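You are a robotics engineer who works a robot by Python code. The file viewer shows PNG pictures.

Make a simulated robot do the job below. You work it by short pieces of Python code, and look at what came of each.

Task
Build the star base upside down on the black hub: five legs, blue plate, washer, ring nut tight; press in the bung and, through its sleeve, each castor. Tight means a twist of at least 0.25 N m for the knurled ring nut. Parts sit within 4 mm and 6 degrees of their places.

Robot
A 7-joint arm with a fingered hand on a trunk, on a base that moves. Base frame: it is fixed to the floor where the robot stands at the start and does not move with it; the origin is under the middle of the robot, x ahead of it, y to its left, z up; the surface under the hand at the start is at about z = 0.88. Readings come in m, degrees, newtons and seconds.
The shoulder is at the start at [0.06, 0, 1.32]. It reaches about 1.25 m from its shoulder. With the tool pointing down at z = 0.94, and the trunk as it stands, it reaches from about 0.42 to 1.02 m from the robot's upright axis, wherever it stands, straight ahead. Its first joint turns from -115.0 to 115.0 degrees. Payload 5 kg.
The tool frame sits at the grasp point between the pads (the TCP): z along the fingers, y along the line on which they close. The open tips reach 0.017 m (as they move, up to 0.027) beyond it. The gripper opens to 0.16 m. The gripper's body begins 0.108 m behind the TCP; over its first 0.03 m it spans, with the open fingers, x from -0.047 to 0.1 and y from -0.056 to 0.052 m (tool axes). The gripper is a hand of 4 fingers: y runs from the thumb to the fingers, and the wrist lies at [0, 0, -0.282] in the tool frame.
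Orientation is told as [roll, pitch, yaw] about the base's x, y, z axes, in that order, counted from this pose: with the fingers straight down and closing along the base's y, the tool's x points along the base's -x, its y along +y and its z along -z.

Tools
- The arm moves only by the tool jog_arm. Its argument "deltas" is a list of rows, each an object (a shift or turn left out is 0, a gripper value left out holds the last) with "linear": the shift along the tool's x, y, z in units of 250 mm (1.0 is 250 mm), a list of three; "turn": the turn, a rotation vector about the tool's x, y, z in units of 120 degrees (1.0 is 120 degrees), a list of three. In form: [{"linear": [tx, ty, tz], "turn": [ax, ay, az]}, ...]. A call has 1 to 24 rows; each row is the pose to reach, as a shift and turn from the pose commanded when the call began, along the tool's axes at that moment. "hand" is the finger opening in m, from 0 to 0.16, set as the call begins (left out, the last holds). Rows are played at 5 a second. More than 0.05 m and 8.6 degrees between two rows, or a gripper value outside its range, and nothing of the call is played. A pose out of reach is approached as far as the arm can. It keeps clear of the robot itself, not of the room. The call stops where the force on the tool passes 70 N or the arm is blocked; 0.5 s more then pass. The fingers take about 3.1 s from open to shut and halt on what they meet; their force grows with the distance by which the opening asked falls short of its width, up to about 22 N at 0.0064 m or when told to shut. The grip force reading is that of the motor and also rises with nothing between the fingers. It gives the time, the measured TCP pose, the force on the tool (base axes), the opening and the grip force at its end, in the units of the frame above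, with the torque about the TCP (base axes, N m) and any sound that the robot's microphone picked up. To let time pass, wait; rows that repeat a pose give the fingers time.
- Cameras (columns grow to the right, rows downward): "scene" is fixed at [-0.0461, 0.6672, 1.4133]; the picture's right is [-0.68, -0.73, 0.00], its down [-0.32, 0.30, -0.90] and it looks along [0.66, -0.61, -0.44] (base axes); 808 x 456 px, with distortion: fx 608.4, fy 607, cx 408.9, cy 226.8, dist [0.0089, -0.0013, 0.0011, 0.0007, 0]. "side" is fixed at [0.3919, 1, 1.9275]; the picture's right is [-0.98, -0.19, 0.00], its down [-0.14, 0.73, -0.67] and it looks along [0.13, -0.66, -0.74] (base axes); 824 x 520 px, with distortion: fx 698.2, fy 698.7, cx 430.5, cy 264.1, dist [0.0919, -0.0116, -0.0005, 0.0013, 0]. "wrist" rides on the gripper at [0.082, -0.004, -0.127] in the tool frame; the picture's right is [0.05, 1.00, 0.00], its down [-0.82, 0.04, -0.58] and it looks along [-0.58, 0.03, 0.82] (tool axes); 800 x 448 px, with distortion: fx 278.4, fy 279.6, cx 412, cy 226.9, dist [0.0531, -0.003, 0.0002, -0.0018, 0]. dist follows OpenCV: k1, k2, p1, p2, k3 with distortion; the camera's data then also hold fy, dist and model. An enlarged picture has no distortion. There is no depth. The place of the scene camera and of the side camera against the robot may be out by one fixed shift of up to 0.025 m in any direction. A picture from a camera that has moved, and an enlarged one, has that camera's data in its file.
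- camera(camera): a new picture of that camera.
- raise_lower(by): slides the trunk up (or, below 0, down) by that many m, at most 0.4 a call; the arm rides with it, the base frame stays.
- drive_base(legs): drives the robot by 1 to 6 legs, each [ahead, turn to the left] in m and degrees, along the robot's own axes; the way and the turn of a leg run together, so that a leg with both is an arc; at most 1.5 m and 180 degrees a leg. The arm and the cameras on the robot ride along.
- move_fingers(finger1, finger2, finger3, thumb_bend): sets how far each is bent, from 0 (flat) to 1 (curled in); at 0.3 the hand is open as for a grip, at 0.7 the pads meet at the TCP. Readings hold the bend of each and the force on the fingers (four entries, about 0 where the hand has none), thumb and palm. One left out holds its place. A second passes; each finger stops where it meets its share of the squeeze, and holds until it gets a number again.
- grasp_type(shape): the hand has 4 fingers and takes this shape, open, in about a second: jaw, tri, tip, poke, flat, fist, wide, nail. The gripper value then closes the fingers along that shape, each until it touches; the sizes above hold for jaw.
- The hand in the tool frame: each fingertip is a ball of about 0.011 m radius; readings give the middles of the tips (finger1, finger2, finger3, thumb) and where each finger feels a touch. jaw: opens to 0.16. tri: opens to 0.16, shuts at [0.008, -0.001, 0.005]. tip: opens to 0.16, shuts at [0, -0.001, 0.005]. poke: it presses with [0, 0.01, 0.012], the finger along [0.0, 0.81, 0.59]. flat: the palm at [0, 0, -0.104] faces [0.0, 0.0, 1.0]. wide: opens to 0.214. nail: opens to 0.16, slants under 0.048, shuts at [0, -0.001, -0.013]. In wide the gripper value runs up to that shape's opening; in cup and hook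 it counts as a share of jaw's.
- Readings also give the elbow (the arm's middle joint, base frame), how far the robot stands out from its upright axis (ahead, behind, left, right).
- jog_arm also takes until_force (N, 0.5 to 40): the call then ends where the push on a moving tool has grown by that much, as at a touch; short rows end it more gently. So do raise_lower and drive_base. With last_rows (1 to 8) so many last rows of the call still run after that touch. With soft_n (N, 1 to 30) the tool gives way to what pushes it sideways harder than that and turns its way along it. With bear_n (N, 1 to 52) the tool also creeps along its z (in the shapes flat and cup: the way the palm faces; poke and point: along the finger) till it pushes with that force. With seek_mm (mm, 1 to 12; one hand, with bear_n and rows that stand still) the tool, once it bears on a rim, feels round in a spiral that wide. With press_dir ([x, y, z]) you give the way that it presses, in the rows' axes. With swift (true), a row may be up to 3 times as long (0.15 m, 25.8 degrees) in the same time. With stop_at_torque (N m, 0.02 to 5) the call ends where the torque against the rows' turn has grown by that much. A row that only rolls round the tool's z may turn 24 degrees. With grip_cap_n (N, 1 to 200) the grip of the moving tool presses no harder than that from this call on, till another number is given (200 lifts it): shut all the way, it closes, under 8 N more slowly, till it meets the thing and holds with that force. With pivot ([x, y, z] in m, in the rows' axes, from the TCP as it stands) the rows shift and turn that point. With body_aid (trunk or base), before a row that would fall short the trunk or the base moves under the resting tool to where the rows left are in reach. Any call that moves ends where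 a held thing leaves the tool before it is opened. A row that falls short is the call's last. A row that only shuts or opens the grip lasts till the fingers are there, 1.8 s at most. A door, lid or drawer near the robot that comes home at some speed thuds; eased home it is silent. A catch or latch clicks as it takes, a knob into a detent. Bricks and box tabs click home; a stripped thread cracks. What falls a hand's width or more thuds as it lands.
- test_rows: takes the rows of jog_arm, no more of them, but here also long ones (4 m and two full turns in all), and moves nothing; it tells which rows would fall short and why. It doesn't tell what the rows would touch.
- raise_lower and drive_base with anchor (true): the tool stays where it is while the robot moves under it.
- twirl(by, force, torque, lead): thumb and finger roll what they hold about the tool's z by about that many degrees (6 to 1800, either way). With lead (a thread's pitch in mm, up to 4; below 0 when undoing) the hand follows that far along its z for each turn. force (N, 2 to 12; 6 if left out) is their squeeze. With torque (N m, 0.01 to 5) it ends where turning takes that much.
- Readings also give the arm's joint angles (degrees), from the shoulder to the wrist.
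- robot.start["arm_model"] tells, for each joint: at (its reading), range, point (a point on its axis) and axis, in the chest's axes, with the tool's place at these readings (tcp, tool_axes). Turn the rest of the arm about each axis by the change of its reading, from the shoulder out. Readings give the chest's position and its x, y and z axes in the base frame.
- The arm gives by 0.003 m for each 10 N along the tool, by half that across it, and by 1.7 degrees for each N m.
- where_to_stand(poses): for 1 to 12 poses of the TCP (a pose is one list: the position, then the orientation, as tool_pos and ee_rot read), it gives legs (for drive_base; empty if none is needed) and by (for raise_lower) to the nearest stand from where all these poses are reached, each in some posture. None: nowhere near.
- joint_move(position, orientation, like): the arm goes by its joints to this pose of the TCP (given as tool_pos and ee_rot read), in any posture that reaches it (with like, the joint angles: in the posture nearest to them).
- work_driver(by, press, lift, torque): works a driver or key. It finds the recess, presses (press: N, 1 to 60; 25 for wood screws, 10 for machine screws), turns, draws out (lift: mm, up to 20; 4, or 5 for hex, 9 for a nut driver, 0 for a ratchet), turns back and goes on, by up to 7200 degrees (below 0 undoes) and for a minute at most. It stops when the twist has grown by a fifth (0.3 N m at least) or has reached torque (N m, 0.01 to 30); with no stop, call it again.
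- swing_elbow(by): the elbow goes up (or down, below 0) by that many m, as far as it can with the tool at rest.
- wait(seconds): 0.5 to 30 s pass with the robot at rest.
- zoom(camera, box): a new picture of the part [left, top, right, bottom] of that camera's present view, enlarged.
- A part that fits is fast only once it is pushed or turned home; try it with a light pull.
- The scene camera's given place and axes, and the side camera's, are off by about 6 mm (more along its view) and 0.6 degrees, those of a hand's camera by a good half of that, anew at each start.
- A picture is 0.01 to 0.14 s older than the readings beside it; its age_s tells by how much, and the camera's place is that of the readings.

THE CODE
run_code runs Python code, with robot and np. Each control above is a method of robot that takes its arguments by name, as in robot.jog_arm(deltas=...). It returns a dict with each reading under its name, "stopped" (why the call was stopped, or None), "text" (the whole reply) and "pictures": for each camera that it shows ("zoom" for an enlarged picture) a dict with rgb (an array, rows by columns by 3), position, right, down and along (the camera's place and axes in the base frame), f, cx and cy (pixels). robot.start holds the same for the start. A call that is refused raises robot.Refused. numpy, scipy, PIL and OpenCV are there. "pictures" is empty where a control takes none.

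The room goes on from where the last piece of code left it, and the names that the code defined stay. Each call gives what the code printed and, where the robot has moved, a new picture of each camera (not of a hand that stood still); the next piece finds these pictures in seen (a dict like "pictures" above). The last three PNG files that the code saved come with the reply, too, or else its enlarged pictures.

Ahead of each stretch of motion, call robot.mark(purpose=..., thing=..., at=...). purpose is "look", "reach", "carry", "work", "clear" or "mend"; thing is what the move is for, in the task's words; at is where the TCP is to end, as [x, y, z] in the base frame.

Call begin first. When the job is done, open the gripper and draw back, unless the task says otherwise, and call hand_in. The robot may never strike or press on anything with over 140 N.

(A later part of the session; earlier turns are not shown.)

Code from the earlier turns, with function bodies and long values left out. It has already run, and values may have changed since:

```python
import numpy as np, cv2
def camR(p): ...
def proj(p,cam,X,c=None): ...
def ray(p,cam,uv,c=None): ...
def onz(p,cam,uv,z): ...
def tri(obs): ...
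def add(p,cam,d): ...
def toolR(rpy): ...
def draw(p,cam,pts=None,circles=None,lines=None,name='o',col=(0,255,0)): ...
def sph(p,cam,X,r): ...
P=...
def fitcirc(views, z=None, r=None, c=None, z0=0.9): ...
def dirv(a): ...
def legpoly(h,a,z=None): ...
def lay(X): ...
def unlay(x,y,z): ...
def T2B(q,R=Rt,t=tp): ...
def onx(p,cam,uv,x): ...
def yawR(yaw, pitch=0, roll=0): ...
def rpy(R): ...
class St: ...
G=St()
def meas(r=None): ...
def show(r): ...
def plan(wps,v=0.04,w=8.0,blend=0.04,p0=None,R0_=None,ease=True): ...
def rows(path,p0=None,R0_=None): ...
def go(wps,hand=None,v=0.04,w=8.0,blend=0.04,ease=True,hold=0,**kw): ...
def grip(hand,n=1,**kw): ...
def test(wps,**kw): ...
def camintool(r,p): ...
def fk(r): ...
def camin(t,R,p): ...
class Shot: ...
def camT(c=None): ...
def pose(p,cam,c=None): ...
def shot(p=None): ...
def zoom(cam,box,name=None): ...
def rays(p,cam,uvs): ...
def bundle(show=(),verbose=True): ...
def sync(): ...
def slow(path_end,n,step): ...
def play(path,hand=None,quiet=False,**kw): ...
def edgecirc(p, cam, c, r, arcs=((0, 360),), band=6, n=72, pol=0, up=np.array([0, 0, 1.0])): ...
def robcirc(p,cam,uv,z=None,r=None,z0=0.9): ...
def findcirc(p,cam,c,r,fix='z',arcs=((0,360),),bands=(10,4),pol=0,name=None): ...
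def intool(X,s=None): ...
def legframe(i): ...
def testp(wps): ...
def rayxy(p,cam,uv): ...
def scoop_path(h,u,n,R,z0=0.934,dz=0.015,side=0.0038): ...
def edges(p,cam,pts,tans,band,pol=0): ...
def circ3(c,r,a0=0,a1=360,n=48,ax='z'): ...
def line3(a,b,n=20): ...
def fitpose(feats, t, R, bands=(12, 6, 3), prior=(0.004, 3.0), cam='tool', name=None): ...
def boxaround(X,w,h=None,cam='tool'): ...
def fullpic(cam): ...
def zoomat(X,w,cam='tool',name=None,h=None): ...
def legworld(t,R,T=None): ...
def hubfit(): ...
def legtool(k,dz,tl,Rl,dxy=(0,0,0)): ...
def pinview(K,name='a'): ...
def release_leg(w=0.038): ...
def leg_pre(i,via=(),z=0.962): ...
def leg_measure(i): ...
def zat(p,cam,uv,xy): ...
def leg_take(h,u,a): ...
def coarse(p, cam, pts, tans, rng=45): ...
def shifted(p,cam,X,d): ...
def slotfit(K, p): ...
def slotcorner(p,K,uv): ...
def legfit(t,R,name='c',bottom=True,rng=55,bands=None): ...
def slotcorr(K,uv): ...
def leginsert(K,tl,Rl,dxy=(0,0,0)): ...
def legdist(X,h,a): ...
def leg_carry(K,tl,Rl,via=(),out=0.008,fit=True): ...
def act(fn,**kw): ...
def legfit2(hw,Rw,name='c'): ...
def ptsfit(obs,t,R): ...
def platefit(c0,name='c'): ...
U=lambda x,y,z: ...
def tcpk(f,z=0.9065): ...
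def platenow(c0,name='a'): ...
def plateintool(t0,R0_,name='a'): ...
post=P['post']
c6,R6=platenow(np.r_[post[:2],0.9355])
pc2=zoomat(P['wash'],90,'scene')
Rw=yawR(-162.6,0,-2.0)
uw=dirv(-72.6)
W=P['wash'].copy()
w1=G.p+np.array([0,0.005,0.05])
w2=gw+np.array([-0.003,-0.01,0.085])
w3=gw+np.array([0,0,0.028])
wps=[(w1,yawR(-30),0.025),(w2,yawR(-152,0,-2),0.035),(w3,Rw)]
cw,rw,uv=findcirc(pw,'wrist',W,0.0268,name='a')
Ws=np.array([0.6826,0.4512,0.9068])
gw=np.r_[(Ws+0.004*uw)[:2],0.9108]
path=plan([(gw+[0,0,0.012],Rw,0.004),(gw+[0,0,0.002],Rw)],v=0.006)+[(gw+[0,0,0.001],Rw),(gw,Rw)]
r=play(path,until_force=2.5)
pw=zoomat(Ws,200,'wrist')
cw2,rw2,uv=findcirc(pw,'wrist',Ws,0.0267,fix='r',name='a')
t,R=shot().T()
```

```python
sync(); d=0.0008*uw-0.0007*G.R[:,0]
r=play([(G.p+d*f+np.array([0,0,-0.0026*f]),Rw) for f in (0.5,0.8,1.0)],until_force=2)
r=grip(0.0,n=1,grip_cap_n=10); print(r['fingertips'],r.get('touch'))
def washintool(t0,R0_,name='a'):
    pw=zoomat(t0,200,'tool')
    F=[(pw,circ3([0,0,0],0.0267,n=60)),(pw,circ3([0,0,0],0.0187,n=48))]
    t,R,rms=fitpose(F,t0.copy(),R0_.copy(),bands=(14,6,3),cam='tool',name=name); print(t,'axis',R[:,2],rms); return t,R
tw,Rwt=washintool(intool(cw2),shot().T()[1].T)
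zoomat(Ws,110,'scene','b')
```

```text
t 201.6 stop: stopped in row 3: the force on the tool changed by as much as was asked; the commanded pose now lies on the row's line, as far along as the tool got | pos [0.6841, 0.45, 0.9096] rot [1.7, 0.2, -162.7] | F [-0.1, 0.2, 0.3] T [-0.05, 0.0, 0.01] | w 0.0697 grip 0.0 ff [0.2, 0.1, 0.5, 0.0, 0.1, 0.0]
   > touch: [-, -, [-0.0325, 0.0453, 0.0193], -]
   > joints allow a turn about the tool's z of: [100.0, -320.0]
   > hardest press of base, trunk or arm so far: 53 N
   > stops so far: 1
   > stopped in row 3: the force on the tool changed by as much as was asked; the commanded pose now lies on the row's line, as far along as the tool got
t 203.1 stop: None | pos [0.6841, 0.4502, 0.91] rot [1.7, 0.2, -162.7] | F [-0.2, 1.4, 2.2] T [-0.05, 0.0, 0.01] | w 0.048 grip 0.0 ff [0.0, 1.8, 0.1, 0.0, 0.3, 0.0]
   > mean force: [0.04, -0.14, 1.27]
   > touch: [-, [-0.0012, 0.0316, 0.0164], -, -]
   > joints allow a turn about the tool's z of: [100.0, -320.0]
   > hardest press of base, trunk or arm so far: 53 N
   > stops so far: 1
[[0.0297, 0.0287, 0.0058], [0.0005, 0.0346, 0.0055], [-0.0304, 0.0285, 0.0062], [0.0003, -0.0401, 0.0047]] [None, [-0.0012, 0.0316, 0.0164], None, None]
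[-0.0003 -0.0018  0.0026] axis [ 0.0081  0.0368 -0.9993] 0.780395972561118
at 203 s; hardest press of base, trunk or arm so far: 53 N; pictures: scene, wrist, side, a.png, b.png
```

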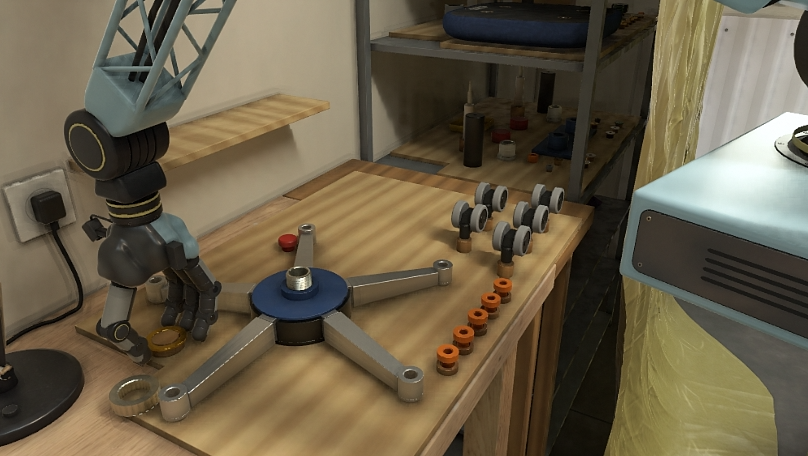

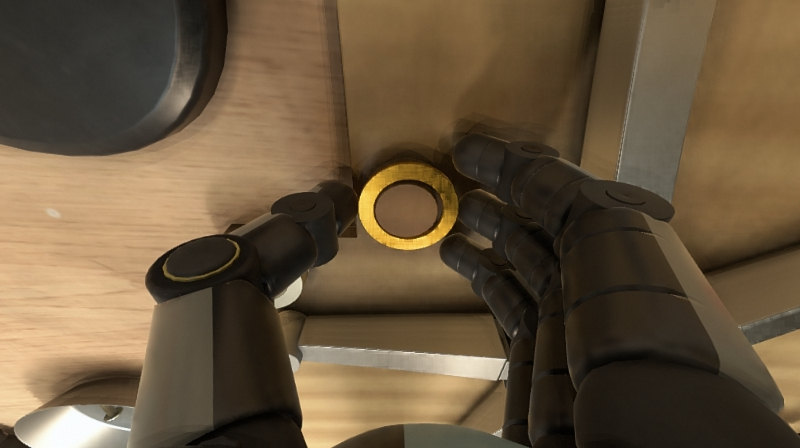

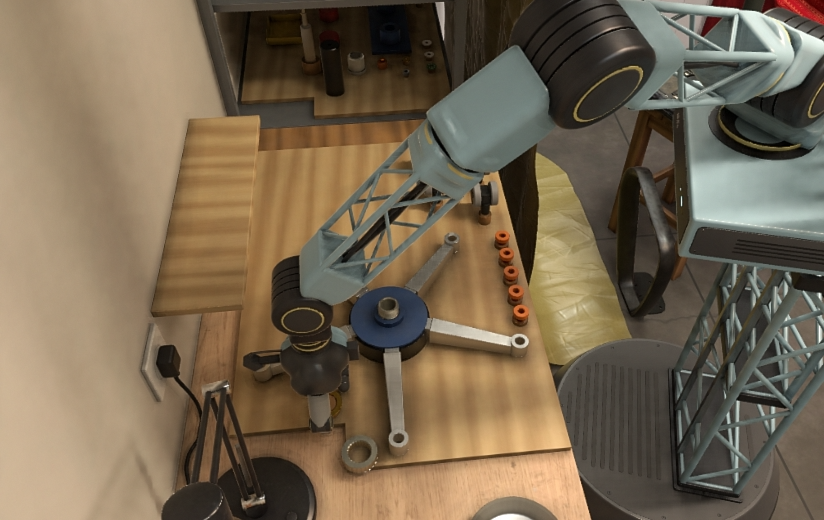

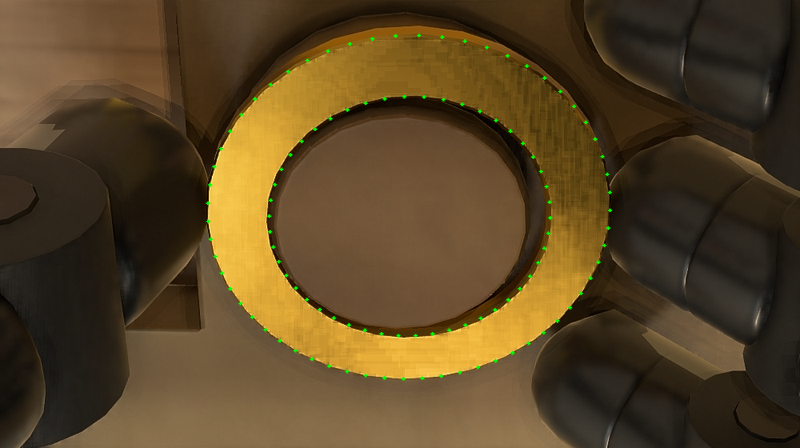

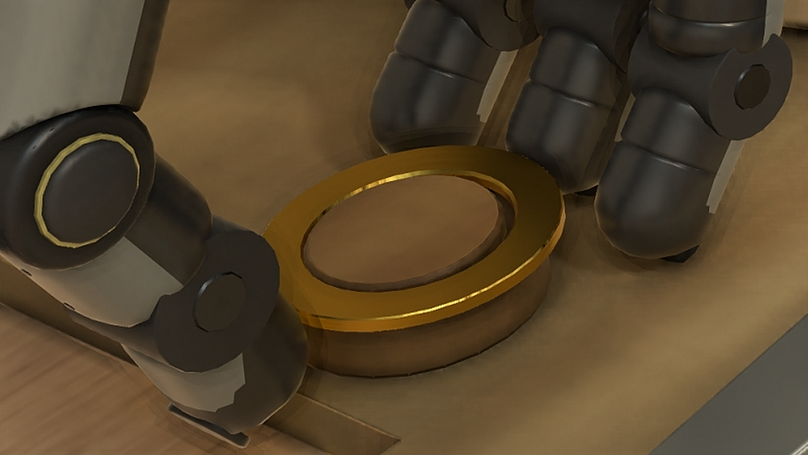

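```python
r=act(robot.wait,seconds=1.0); print(r['fingertips'],r.get('touch'))
tw,Rwt=washintool(tw,Rwt)
zoomat(Ws,110,'scene','b');
```

```text
t 204.1 stop: None | pos [0.685, 0.4489, 0.9097] rot [1.7, 0.2, -162.7] | F [0.0, -1.2, 3.4] T [-0.05, -0.09, -0.01] | w 0.0407 grip 2.6 ff [2.8, 0.1, 1.6, 0.0, 1.2, 0.0]
   > mean force: [-0.12, -0.36, 2.21]
   > touch: [[0.028, 0.0131, 0.0157], -, [-0.0302, 0.0149, 0.0147], [-0.0007, -0.03, 0.0045]]
   > hardest press of base, trunk or arm so far: 53 N
   > stops so far: 1
[[0.0295, 0.0152, 0.0077], [0.0005, 0.0346, 0.0055], [-0.0302, 0.019, 0.0063], [0.0003, -0.0401, 0.0047]] [[0.028, 0.0131, 0.0157], None, [-0.0302, 0.0149, 0.0147], [-0.0007, -0.03, 0.0045]]
[-0.0004 -0.0028  0.0032] axis [ 0.0088  0.0416 -0.9991] 0.7652048494589085
at 204 s; hardest press of base, trunk or arm so far: 53 N; pictures: scene, wrist, side, a.png, b.png
```

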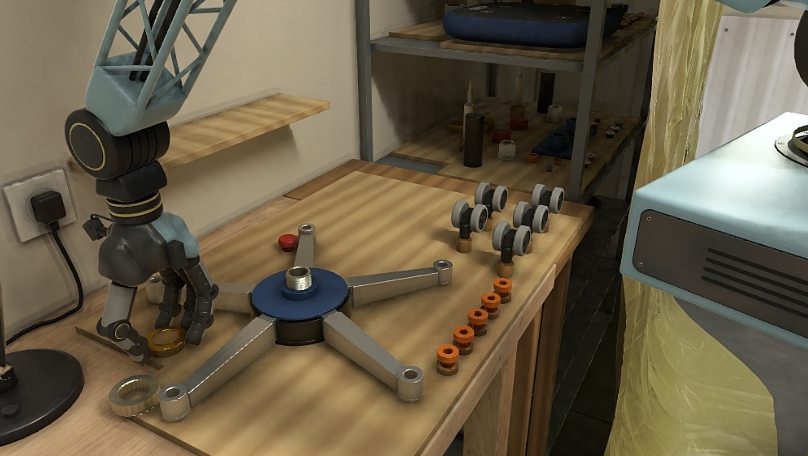

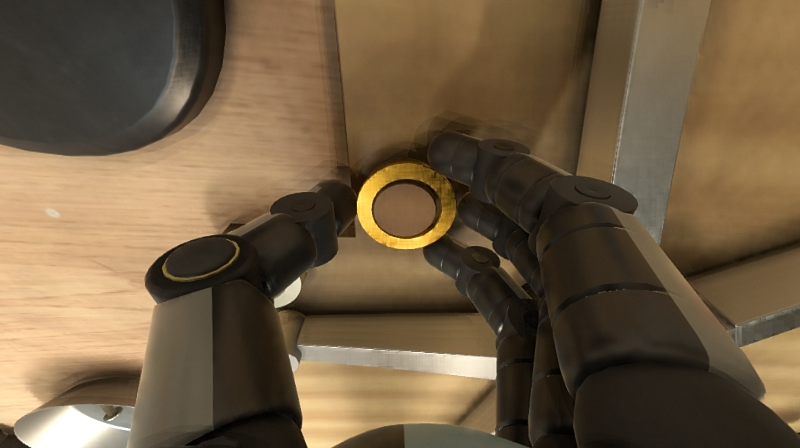

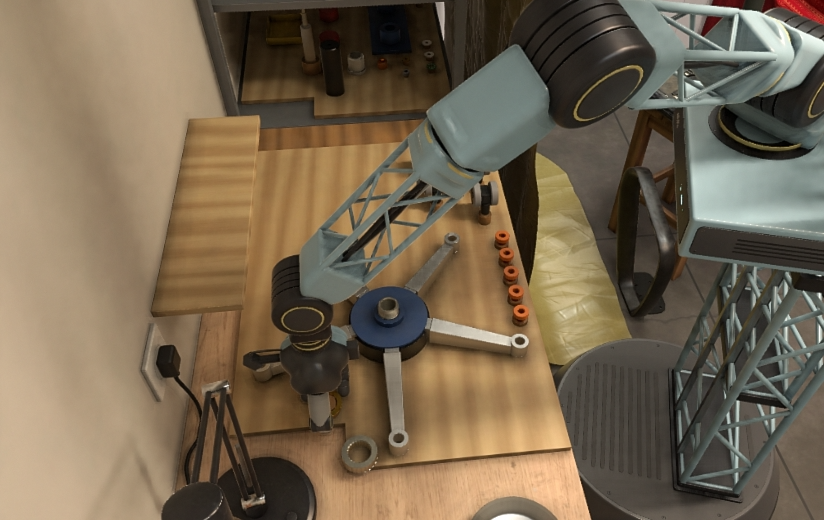

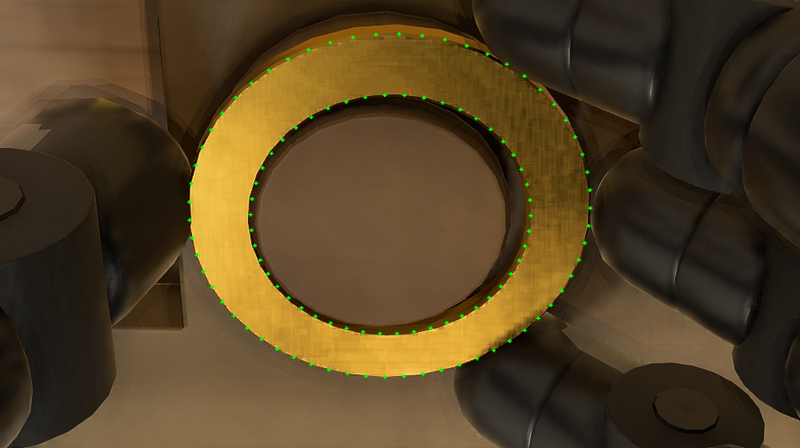

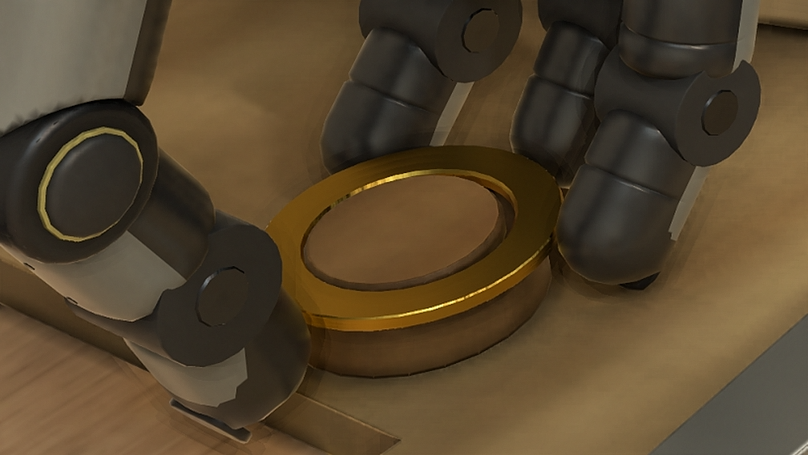

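```python
robot.mark(purpose='carry',thing='washer',at=[0.617,0.274,0.954])
sync()
r=play([(G.p+np.array([0,0,z]),Rw) for z in (0.0005,0.0008,0.001,0.0012,0.0014)]); print(r['fingertips'],r.get('touch'))
ff=r['finger forces']
if ff[4]>4:
    r=play([(G.p+np.array([0,0,z]),Rw) for z in (0.0015,0.0035,0.006,0.009)]); print(r['fingertips'],r.get('touch'))
tw,Rwt=washintool(tw,Rwt)
zoomat(Ws,110,'scene','b');
```

```text
t 205.4 stop: None | pos [0.6835, 0.4502, 0.91] rot [1.7, 0.2, -162.6] | F [0.6, 0.6, 0.9] T [0.02, -0.03, -0.02] | w 0.0386 grip 7.2 ff [3.7, 1.7, 3.0, 0.1, 6.4, 0.0]
   > touch: [[0.023, 0.0109, 0.0091], [-0.0007, 0.0248, 0.0062], [-0.0239, 0.0116, 0.0061], [-0.0009, -0.0288, 0.0039]]
   > joints allow a turn about the tool's z of: [100.0, -320.0]
   > hardest press of base, trunk or arm so far: 53 N
   > stops so far: 1
[[0.0299, 0.014, 0.0057], [-0.0007, 0.0339, 0.0062], [-0.03, 0.0177, 0.0063], [-0.0002, -0.0396, 0.0041]] [[0.023, 0.0109, 0.0091], [-0.0007, 0.0248, 0.0062], [-0.0239, 0.0116, 0.0061], [-0.0009, -0.0288, 0.0039]]
t 206.5 stop: None | pos [0.684, 0.4502, 0.9202] rot [1.6, 0.2, -162.6] | F [-0.9, 0.2, -0.9] T [0.0, -0.01, 0.0] | w 0.0387 grip 7.3 ff [2.7, 1.7, 3.1, 0.0, 6.3, 0.0]
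   > touch: [[0.0223, 0.0109, 0.0061], [-0.001, 0.0257, 0.0062], [-0.0238, 0.0116, 0.0061], [-0.002, -0.029, 0.0032]]
   > joints allow a turn about the tool's z of: [100.0, -320.0]
   > hardest press of base, trunk or arm so far: 53 N
   > stops so far: 1
[[0.0299, 0.014, 0.0057], [-0.0001, 0.0337, 0.007], [-0.03, 0.0177, 0.0063], [-0.0002, -0.0396, 0.0041]] [[0.0223, 0.0109, 0.0061], [-0.001, 0.0257, 0.0062], [-0.0238, 0.0116, 0.0061], [-0.002, -0.029, 0.0032]]
[-0.0013 -0.0024  0.0035] axis [ 0.0143  0.0366 -0.9992] 0.9252674459640418
at 207 s; hardest press of base, trunk or arm so far: 53 N; pictures: scene, wrist, side, a.png, b.png
```

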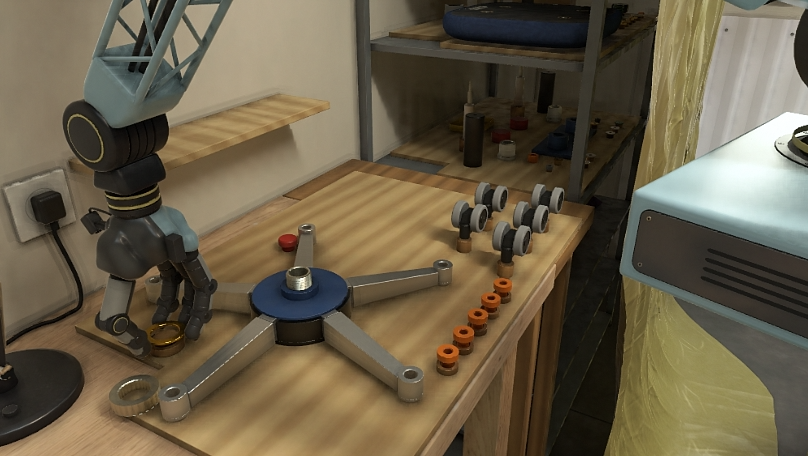

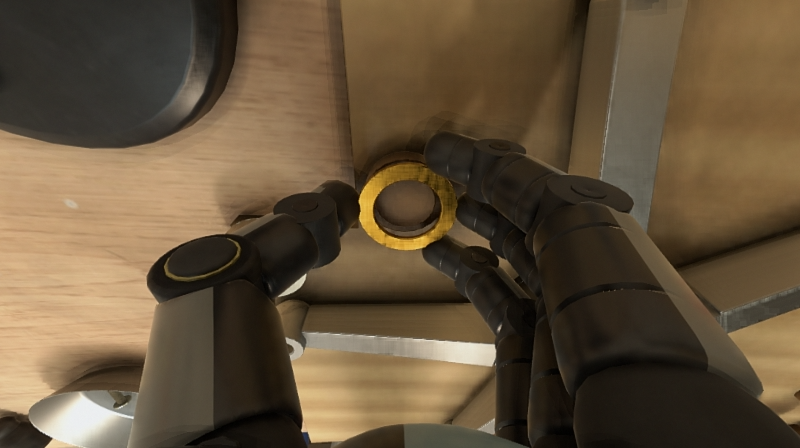

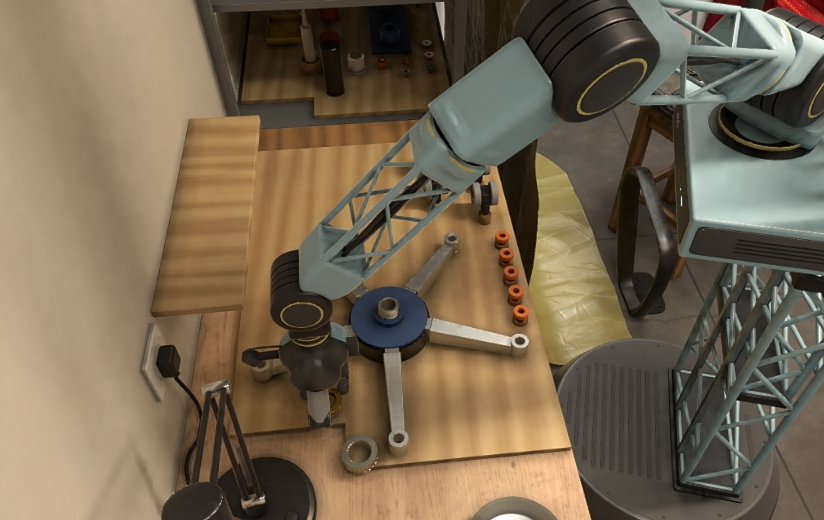

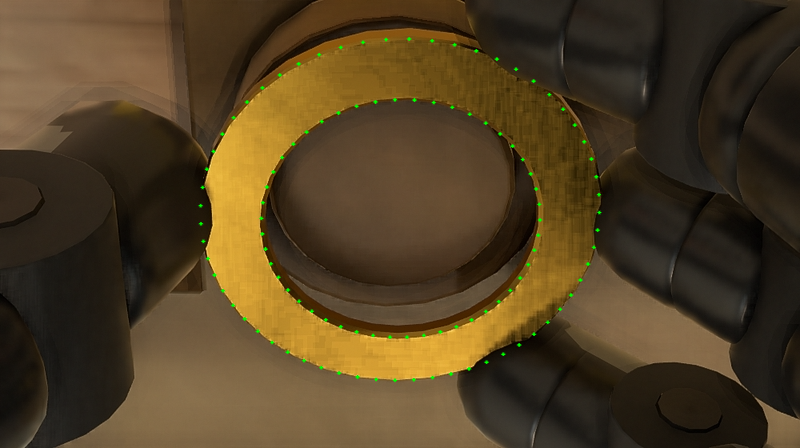

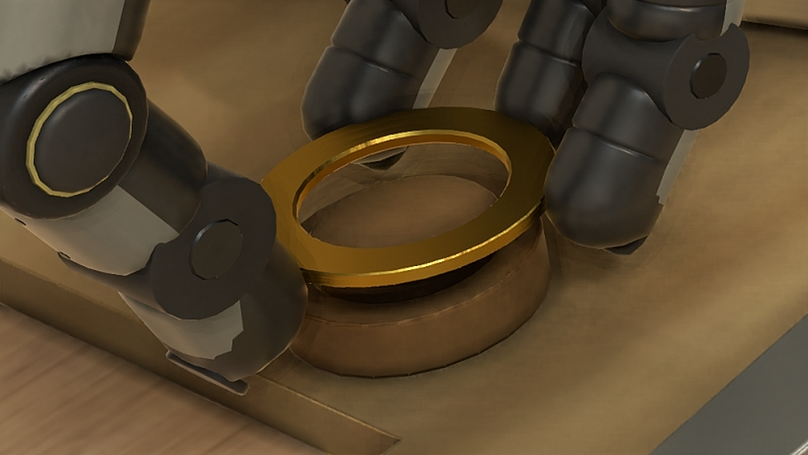

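```python
sync(); Rn=yawR(-132.6,0,-2.2)
post=np.array([0.6161,0.2759,0.9679])
end=post+[0,0,0.0088]-Rn@tw
w1=G.p.copy(); w1[2]=1.0; w1[:2]+=0.1*(end-G.p)[:2]
w2=end.copy(); w2[2]=1.0
r=go([(w1,yawR(-158,0,-2),0.04),(w2,Rn,0.012),(end,Rn)],v=0.03); print(r['fingertips'],r.get('touch'))
def washintool(t0,R0_,name='a'):
    pw=zoomat(t0,200,'tool')
    F=[(pw,circ3([0,0,0],0.0265,n=60)),(pw,circ3([0,0,0],0.0188,n=48))]
    t,R,rms=fitpose(F,t0.copy(),R0_.copy(),bands=(10,5,3),cam='tool',name=name); print(t,'axis',R[:,2],rms); return t,R
tw,Rwt=washintool(tw,Rwt)
t,R=shot().T(); print('washer',t+R@tw,R@Rwt[:,2])
pz=zoomat(tw,130,'tool'); draw(pz,'wrist',circles=[(post,0.0132),(post,0.0146),(post,0.0168)],name='b')
pc=zoomat(post,110,'scene'); draw(pc,'scene',circles=[(post,0.0146),(t+R@tw,0.0265)],name='c');
```

```text
t 209.2 stop: None | pos [0.6192, 0.2758, 0.979] rot [2.1, 0.0, -132.8] | F [-0.8, 0.1, -1.5] T [0.0, -0.01, 0.0] | w 0.0386 grip 10.2 ff [3.2, 3.5, 4.4, 0.1, 8.8, 0.0]
   > touch: [[0.0216, 0.0104, 0.006], [-0.0017, 0.0256, 0.0063], [-0.0243, 0.0114, 0.0058], [-0.0025, -0.0299, 0.004]]
   > joints allow a turn about the tool's z of: [160.0, -300.0]
   > hardest press of base, trunk or arm so far: 53 N
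   > stops so far: 1
[[0.0299, 0.014, 0.0057], [-0.0004, 0.0325, 0.0061], [-0.03, 0.0177, 0.0063], [-0.0002, -0.0396, 0.0041]] [[0.0216, 0.0104, 0.006], [-0.0017, 0.0256, 0.0063], [-0.0243, 0.0114, 0.0058], [-0.0025, -0.0299, 0.004]]
[-0.0005 -0.0023  0.0019] axis [ 0.0013  0.037  -0.9993] 0.25915759734418164
washer [0.6167 0.2758 0.9768] [ 0.0011 -0.0013  1.    ]
at 209 s; hardest press of base, trunk or arm so far: 53 N; pictures: scene, wrist, side, a.png, b.png, c.png
```

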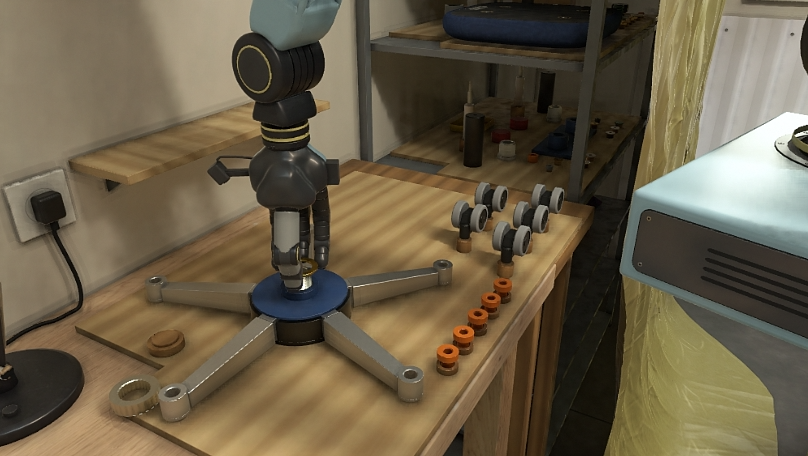

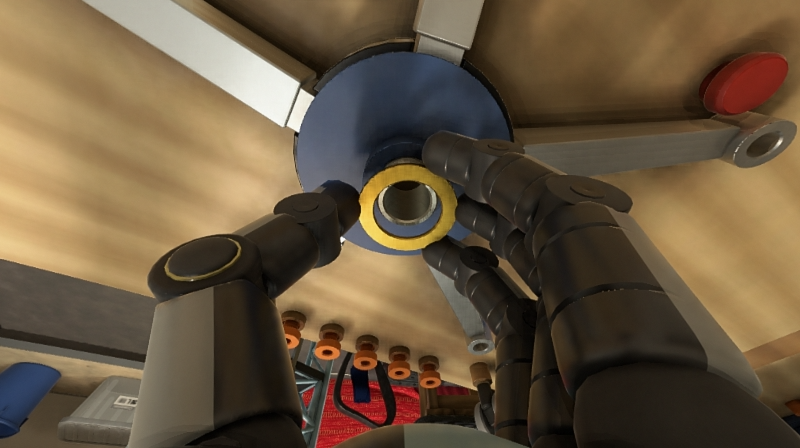

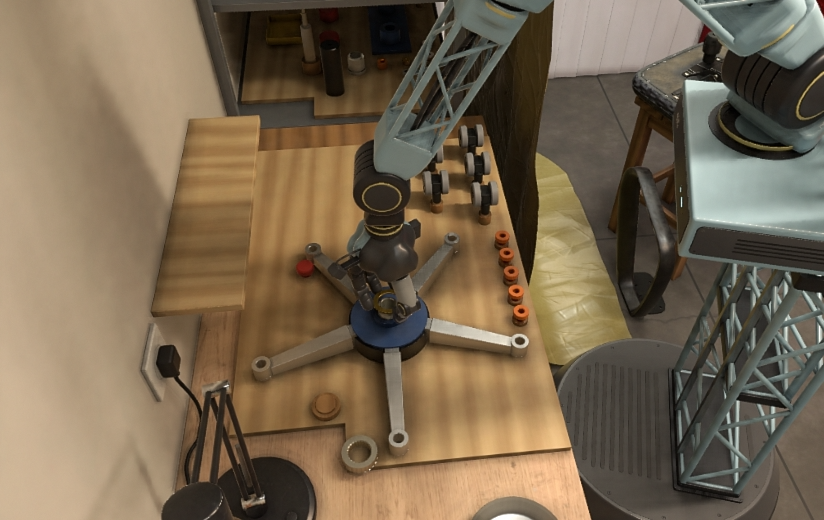

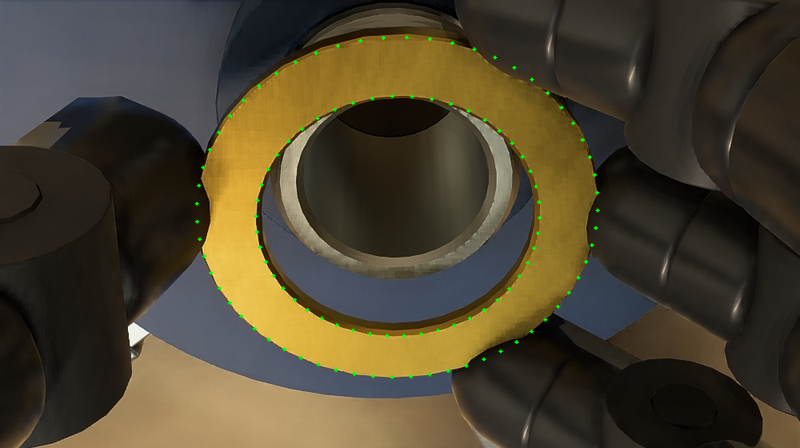

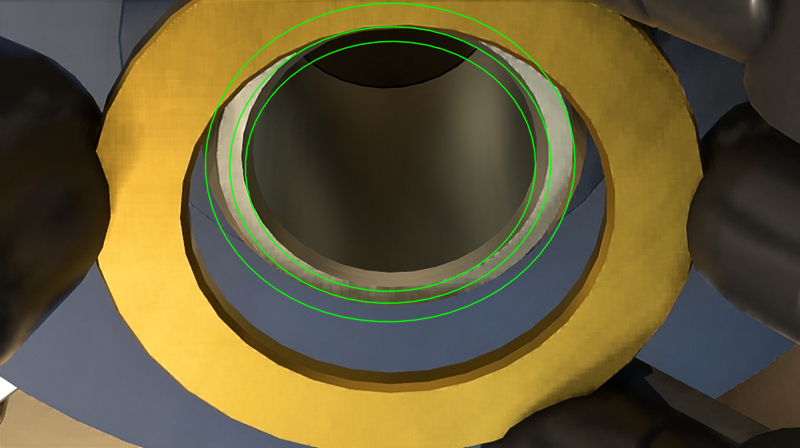

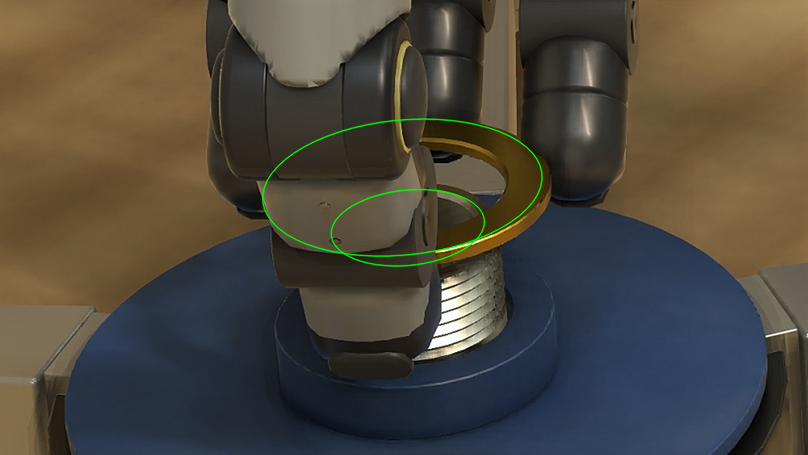

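```python
def postnow(name='a',extra=True,big=None):
    pz=zoomat(post,140,'wrist'); pb=big or zoomat(post-[0,0,0.032],300,'wrist')
    X,T=circ3(post-[0,0,0.0323],0.0677,n=90); sh=coarse(pb,'wrist',X,T,rng=25); c=onz(pb,'wrist',proj(pb,'wrist',post-[0,0,0.0323])[0]+sh,post[2]-0.0323)+[0,0,0.0323]
    F=[(pz,circ3([0,0,0],0.0140,n=60),'wrist'),(pb,circ3([0,0,-0.0323],0.0677,n=90),'wrist')]
    c,R,rms=fitpose(F,c,np.eye(3),bands=(6,4,3),prior=[0.003,0.003,0.0015,0.2,0.2,0.2],cam='wrist',name=name); print('post seen',c,'shift',np.round((c-post)*1000,1),rms); return c
pc_=postnow(); t,R=shot().T(); print('washer',t+R@tw)
```

```text
post seen [0.6172 0.2764 0.9676] shift [ 1.1  0.5 -0.3] 0.5162272125353867
washer [0.6167 0.2758 0.9768]
at 209 s; hardest press of base, trunk or arm so far: 53 N; pictures: a.png
```

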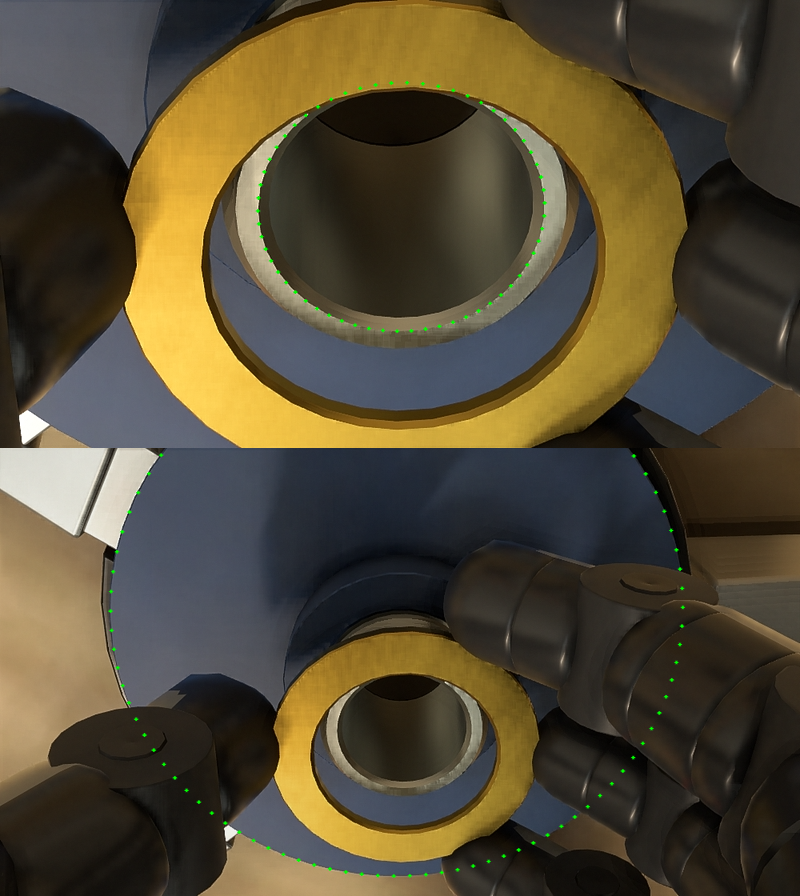

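```python
sync(); d=np.array([0.0008,0.0008,0])
path=[(G.p+d*min(1,(i+1)/2)+np.array([0,0,-z]),Rn) for i,z in enumerate([0.001,0.003,0.005,0.007,0.009,0.012,0.015,0.018,0.021,0.023,0.0245])]
r=play(path,until_force=2.5); print(r['fingertips'],r.get('touch'))
tw,Rwt=washintool(tw,Rwt)
t,R=shot().T(); print('washer',t+R@tw,R@Rwt[:,2])
pc=zoomat(post-[0,0,0.01],110,'scene','c')
```

```text
t 212.1 stop: stopped in row 11: the force on the tool changed by as much as was asked; the commanded pose now lies on the row's line, as far along as the tool got | pos [0.6199, 0.2771, 0.9554] rot [1.9, 0.1, -132.9] | F [-0.4, -0.8, 0.4] T [0.02, 0.05, 0.02] | w 0.0381 grip 8.7 ff [2.9, 2.6, 4.2, 0.0, 8.5, 0.0]
   > touch: [[0.0221, 0.0114, 0.0058], [-0.0011, 0.0249, 0.0056], [-0.0236, 0.0121, 0.0056], [-0.002, -0.0312, 0.0063]]
   > joints allow a turn about the tool's z of: [160.0, -300.0]
   > hardest press of base, trunk or arm so far: 53 N
   > stops so far: 1
   > stopped in row 11: the force on the tool changed by as much as was asked; the commanded pose now lies on the row's line, as far along as the tool got
[[0.0299, 0.014, 0.0057], [-0.0004, 0.0325, 0.0061], [-0.03, 0.0177, 0.0063], [-0.0002, -0.0396, 0.0041]] [[0.0221, 0.0114, 0.0058], [-0.0011, 0.0249, 0.0056], [-0.0236, 0.0121, 0.0056], [-0.002, -0.0312, 0.0063]]
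[-0.0006 -0.0024  0.0021] axis [ 0.0032  0.0296 -0.9996] 0.37428028873136876
washer [0.6175 0.2768 0.9538] [-0.0012  0.0039  1.    ]
at 212 s; hardest press of base, trunk or arm so far: 53 N; pictures: scene, wrist, side, a.png, c.png
```

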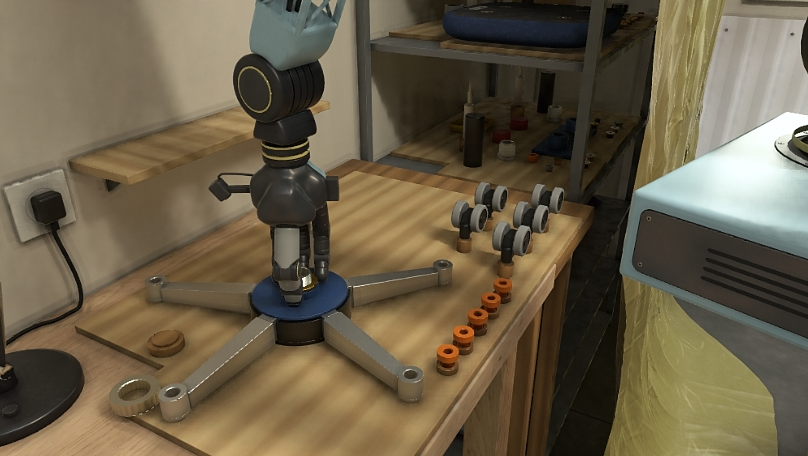

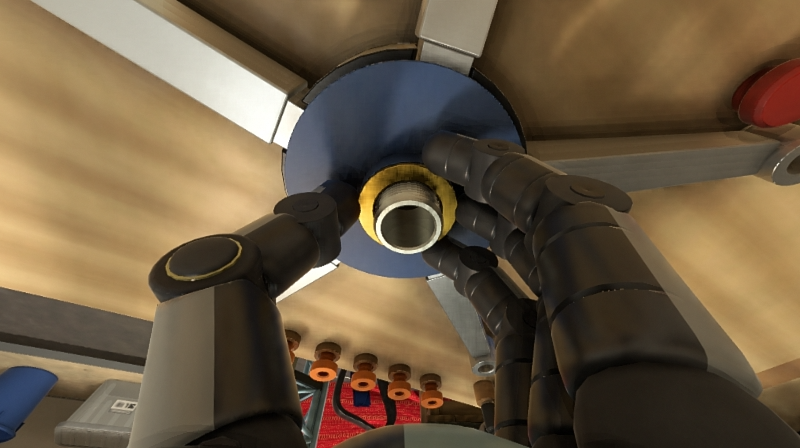

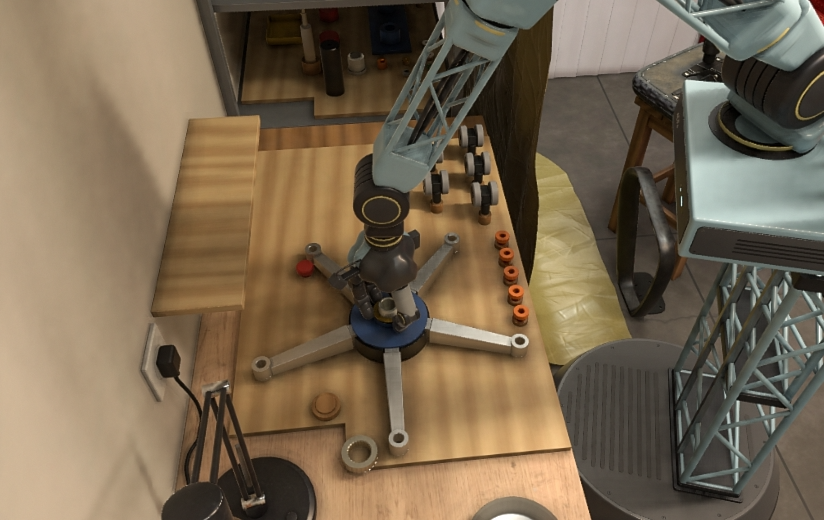

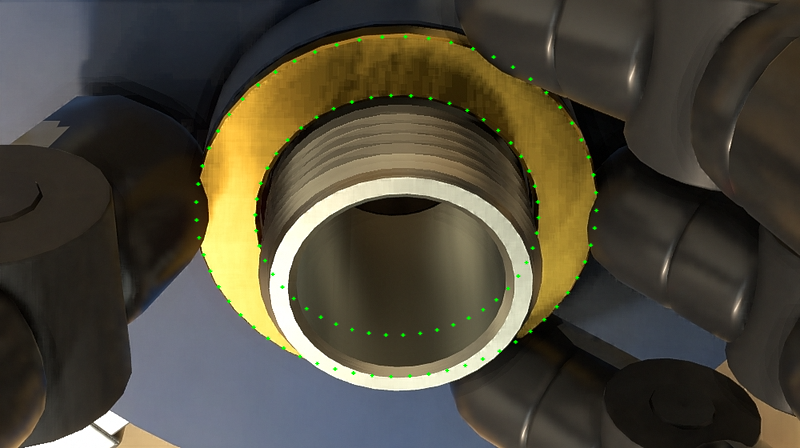

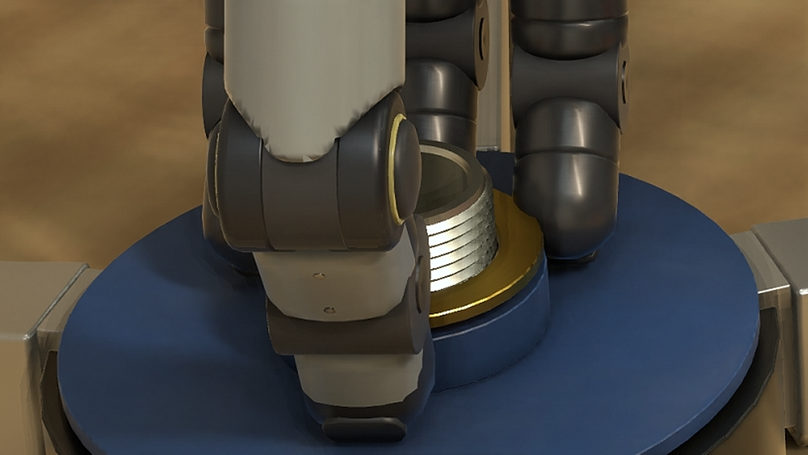

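```python
N0=P['nutP'].copy(); un=dirv(-42.6); Rn=yawR(-132.6,0,-2.2)
gn=np.r_[(N0+0.003*un)[:2],0.9106]
robot.mark(purpose='clear',thing='washer',at=[0.62,0.28,1.0])
sync(); p0=G.p.copy()
pre=[(p0,Rn),(p0+[0,0,0.0005],Rn),(p0+[0,0,0.002],Rn)]
r=play(pre,hand=0.073)
robot.mark(purpose='reach',thing='ring nut',at=gn.tolist())
w1=p0+[0,0.004,0.05]; w2=gn+[0,-0.01,0.08]; w3=gn+[0,0,0.028]
r=go([(w1,Rn,0.018),(w2,Rn,0.04),(w3,Rn)],v=0.035); print(r['fingertips'])
pw=zoomat(N0,200,'wrist'); cn,rn,uv=findcirc(pw,'wrist',N0,0.0276,name='a'); print(cn,rn)
pc=zoomat(post-[0,0,0.01],110,'scene','c'); zoomat(N0,80,'scene','b');
```

```text
t 214.2 stop: None | pos [0.6191, 0.2759, 0.9589] rot [2.0, 0.1, -132.8] | F [0.4, -0.1, 0.6] T [0.01, 0.01, -0.02] | w 0.0757 grip 0.1 ff [0.0, 0.0, 0.1, 0.0, 0.1, 0.0]
   > joints allow a turn about the tool's z of: [160.0, -300.0]
   > hardest press of base, trunk or arm so far: 53 N
   > stops so far: 1
t 217.1 stop: None | pos [0.6057, 0.5205, 0.9378] rot [2.0, 0.1, -132.8] | F [0.4, -0.1, 0.0] T [0.04, 0.01, 0.01] | w 0.0737 grip 0.2 ff [0.0, 0.0, 0.1, 0.0, 0.0, 0.0]
   > joints allow a turn about the tool's z of: [120.0, -300.0]
   > hardest press of base, trunk or arm so far: 53 N
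   > stops so far: 1
[[0.0303, 0.0469, 0.0062], [0.0, 0.0468, 0.0059], [-0.0302, 0.0469, 0.0056], [-0.0003, -0.0503, 0.0038]]
[0.6057 0.5232 0.9084] 0.027640657646539724
at 217 s; hardest press of base, trunk or arm so far: 53 N; pictures: scene, wrist, side, a.png, c.png, b.png
```

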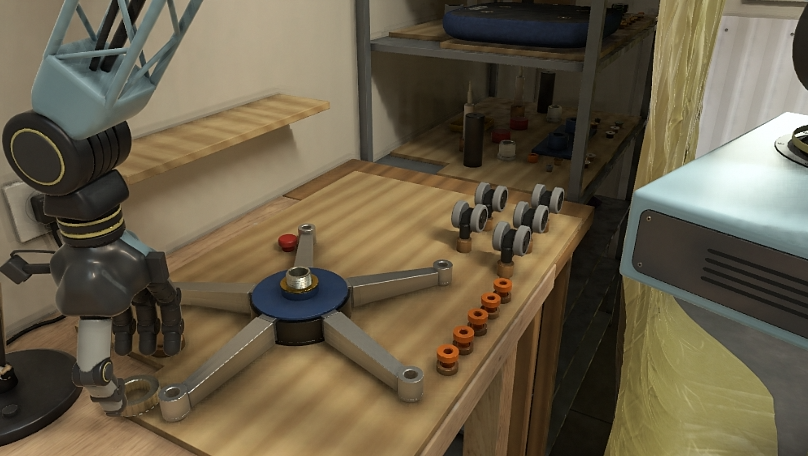

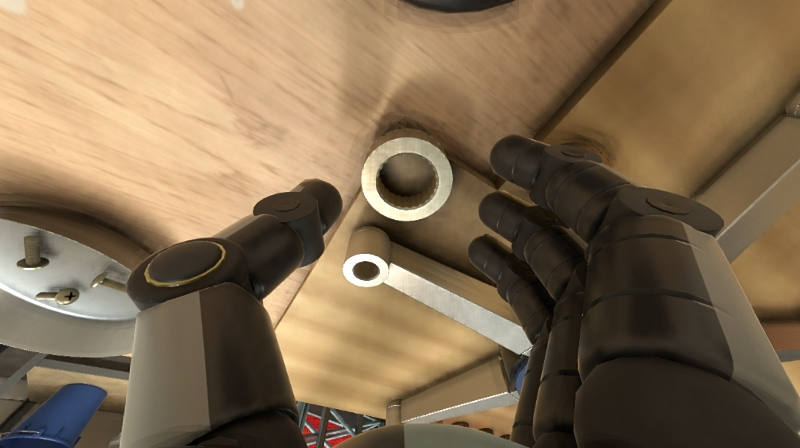

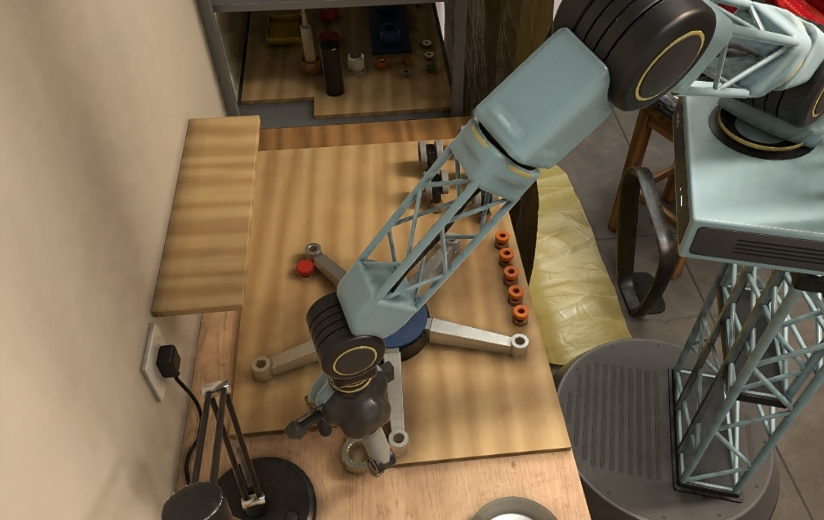

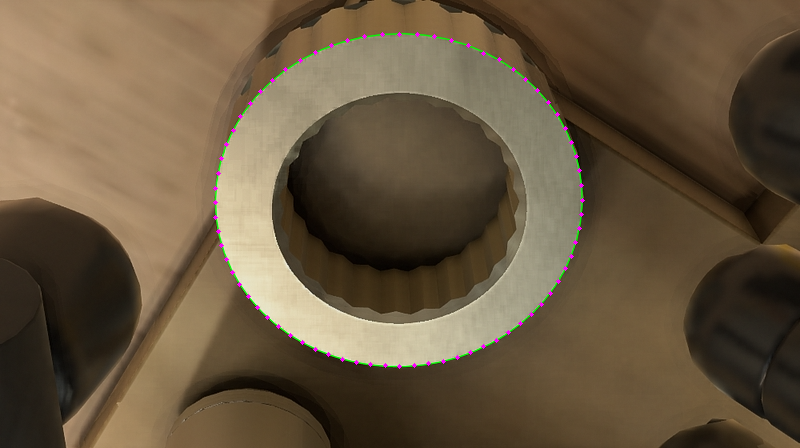

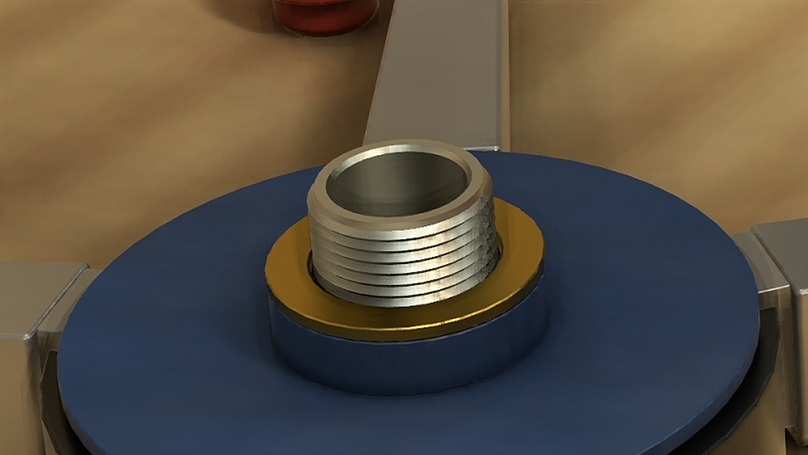

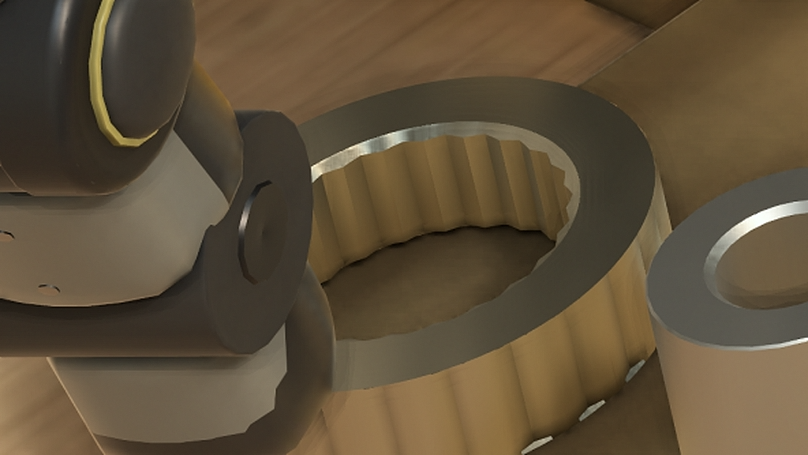

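```python
sync()
gn=np.r_[(cn+0.003*un)[:2],0.9104]
path=plan([(gn+[0,0,0.012],Rn,0.004),(gn+[0,0,0.002],Rn)],v=0.006)+[(gn+[0,0,0.001],Rn),(gn,Rn)]
r=play(path,until_force=2.5); print(r['fingertips'],r.get('touch'))
def nutintool(t0,R0_,name='a'):
    pw=zoomat(t0,200,'tool')
    F=[(pw,circ3([0,0,0],0.0276,n=60)),(pw,circ3([0,0,0],0.01915,n=48))]
    t,R,rms=fitpose(F,t0.copy(),R0_.copy(),bands=(12,6,3),cam='tool',name=name); print(t,'axis',R[:,2],rms); return t,R
tn,Rnt=nutintool(intool(cn),shot().T()[1].T)
t,R=shot().T(); print('nut',t+R@tn)
for f in r['fingertips']: print(t+R@np.array(f))
```

```text
t 219.3 stop: None | pos [0.6091, 0.5223, 0.9107] rot [2.0, 0.1, -132.8] | F [0.2, -0.8, -0.4] T [-0.01, -0.02, 0.01] | w 0.0737 grip 0.1 ff [0.0, 0.1, 0.0, 0.1, 0.0, 0.0]
   > joints allow a turn about the tool's z of: [120.0, -300.0]
   > hardest press of base, trunk or arm so far: 53 N
   > stops so far: 1
[[0.0303, 0.0469, 0.0062], [0.0, 0.0468, 0.0059], [-0.0302, 0.0469, 0.0056], [-0.0003, -0.0503, 0.0038]] None
[-0.0006 -0.0037  0.0033] axis [ 0.0019  0.035  -0.9994] 0.24525265460530662
nut [0.6059 0.523  0.9081]
[0.6641 0.5113 0.907 ]
[0.6434 0.4892 0.9073]
[0.623  0.467  0.9075]
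[0.5719 0.5549 0.906 ]
at 219 s; hardest press of base, trunk or arm so far: 53 N; pictures: scene, wrist, side, a.png
```

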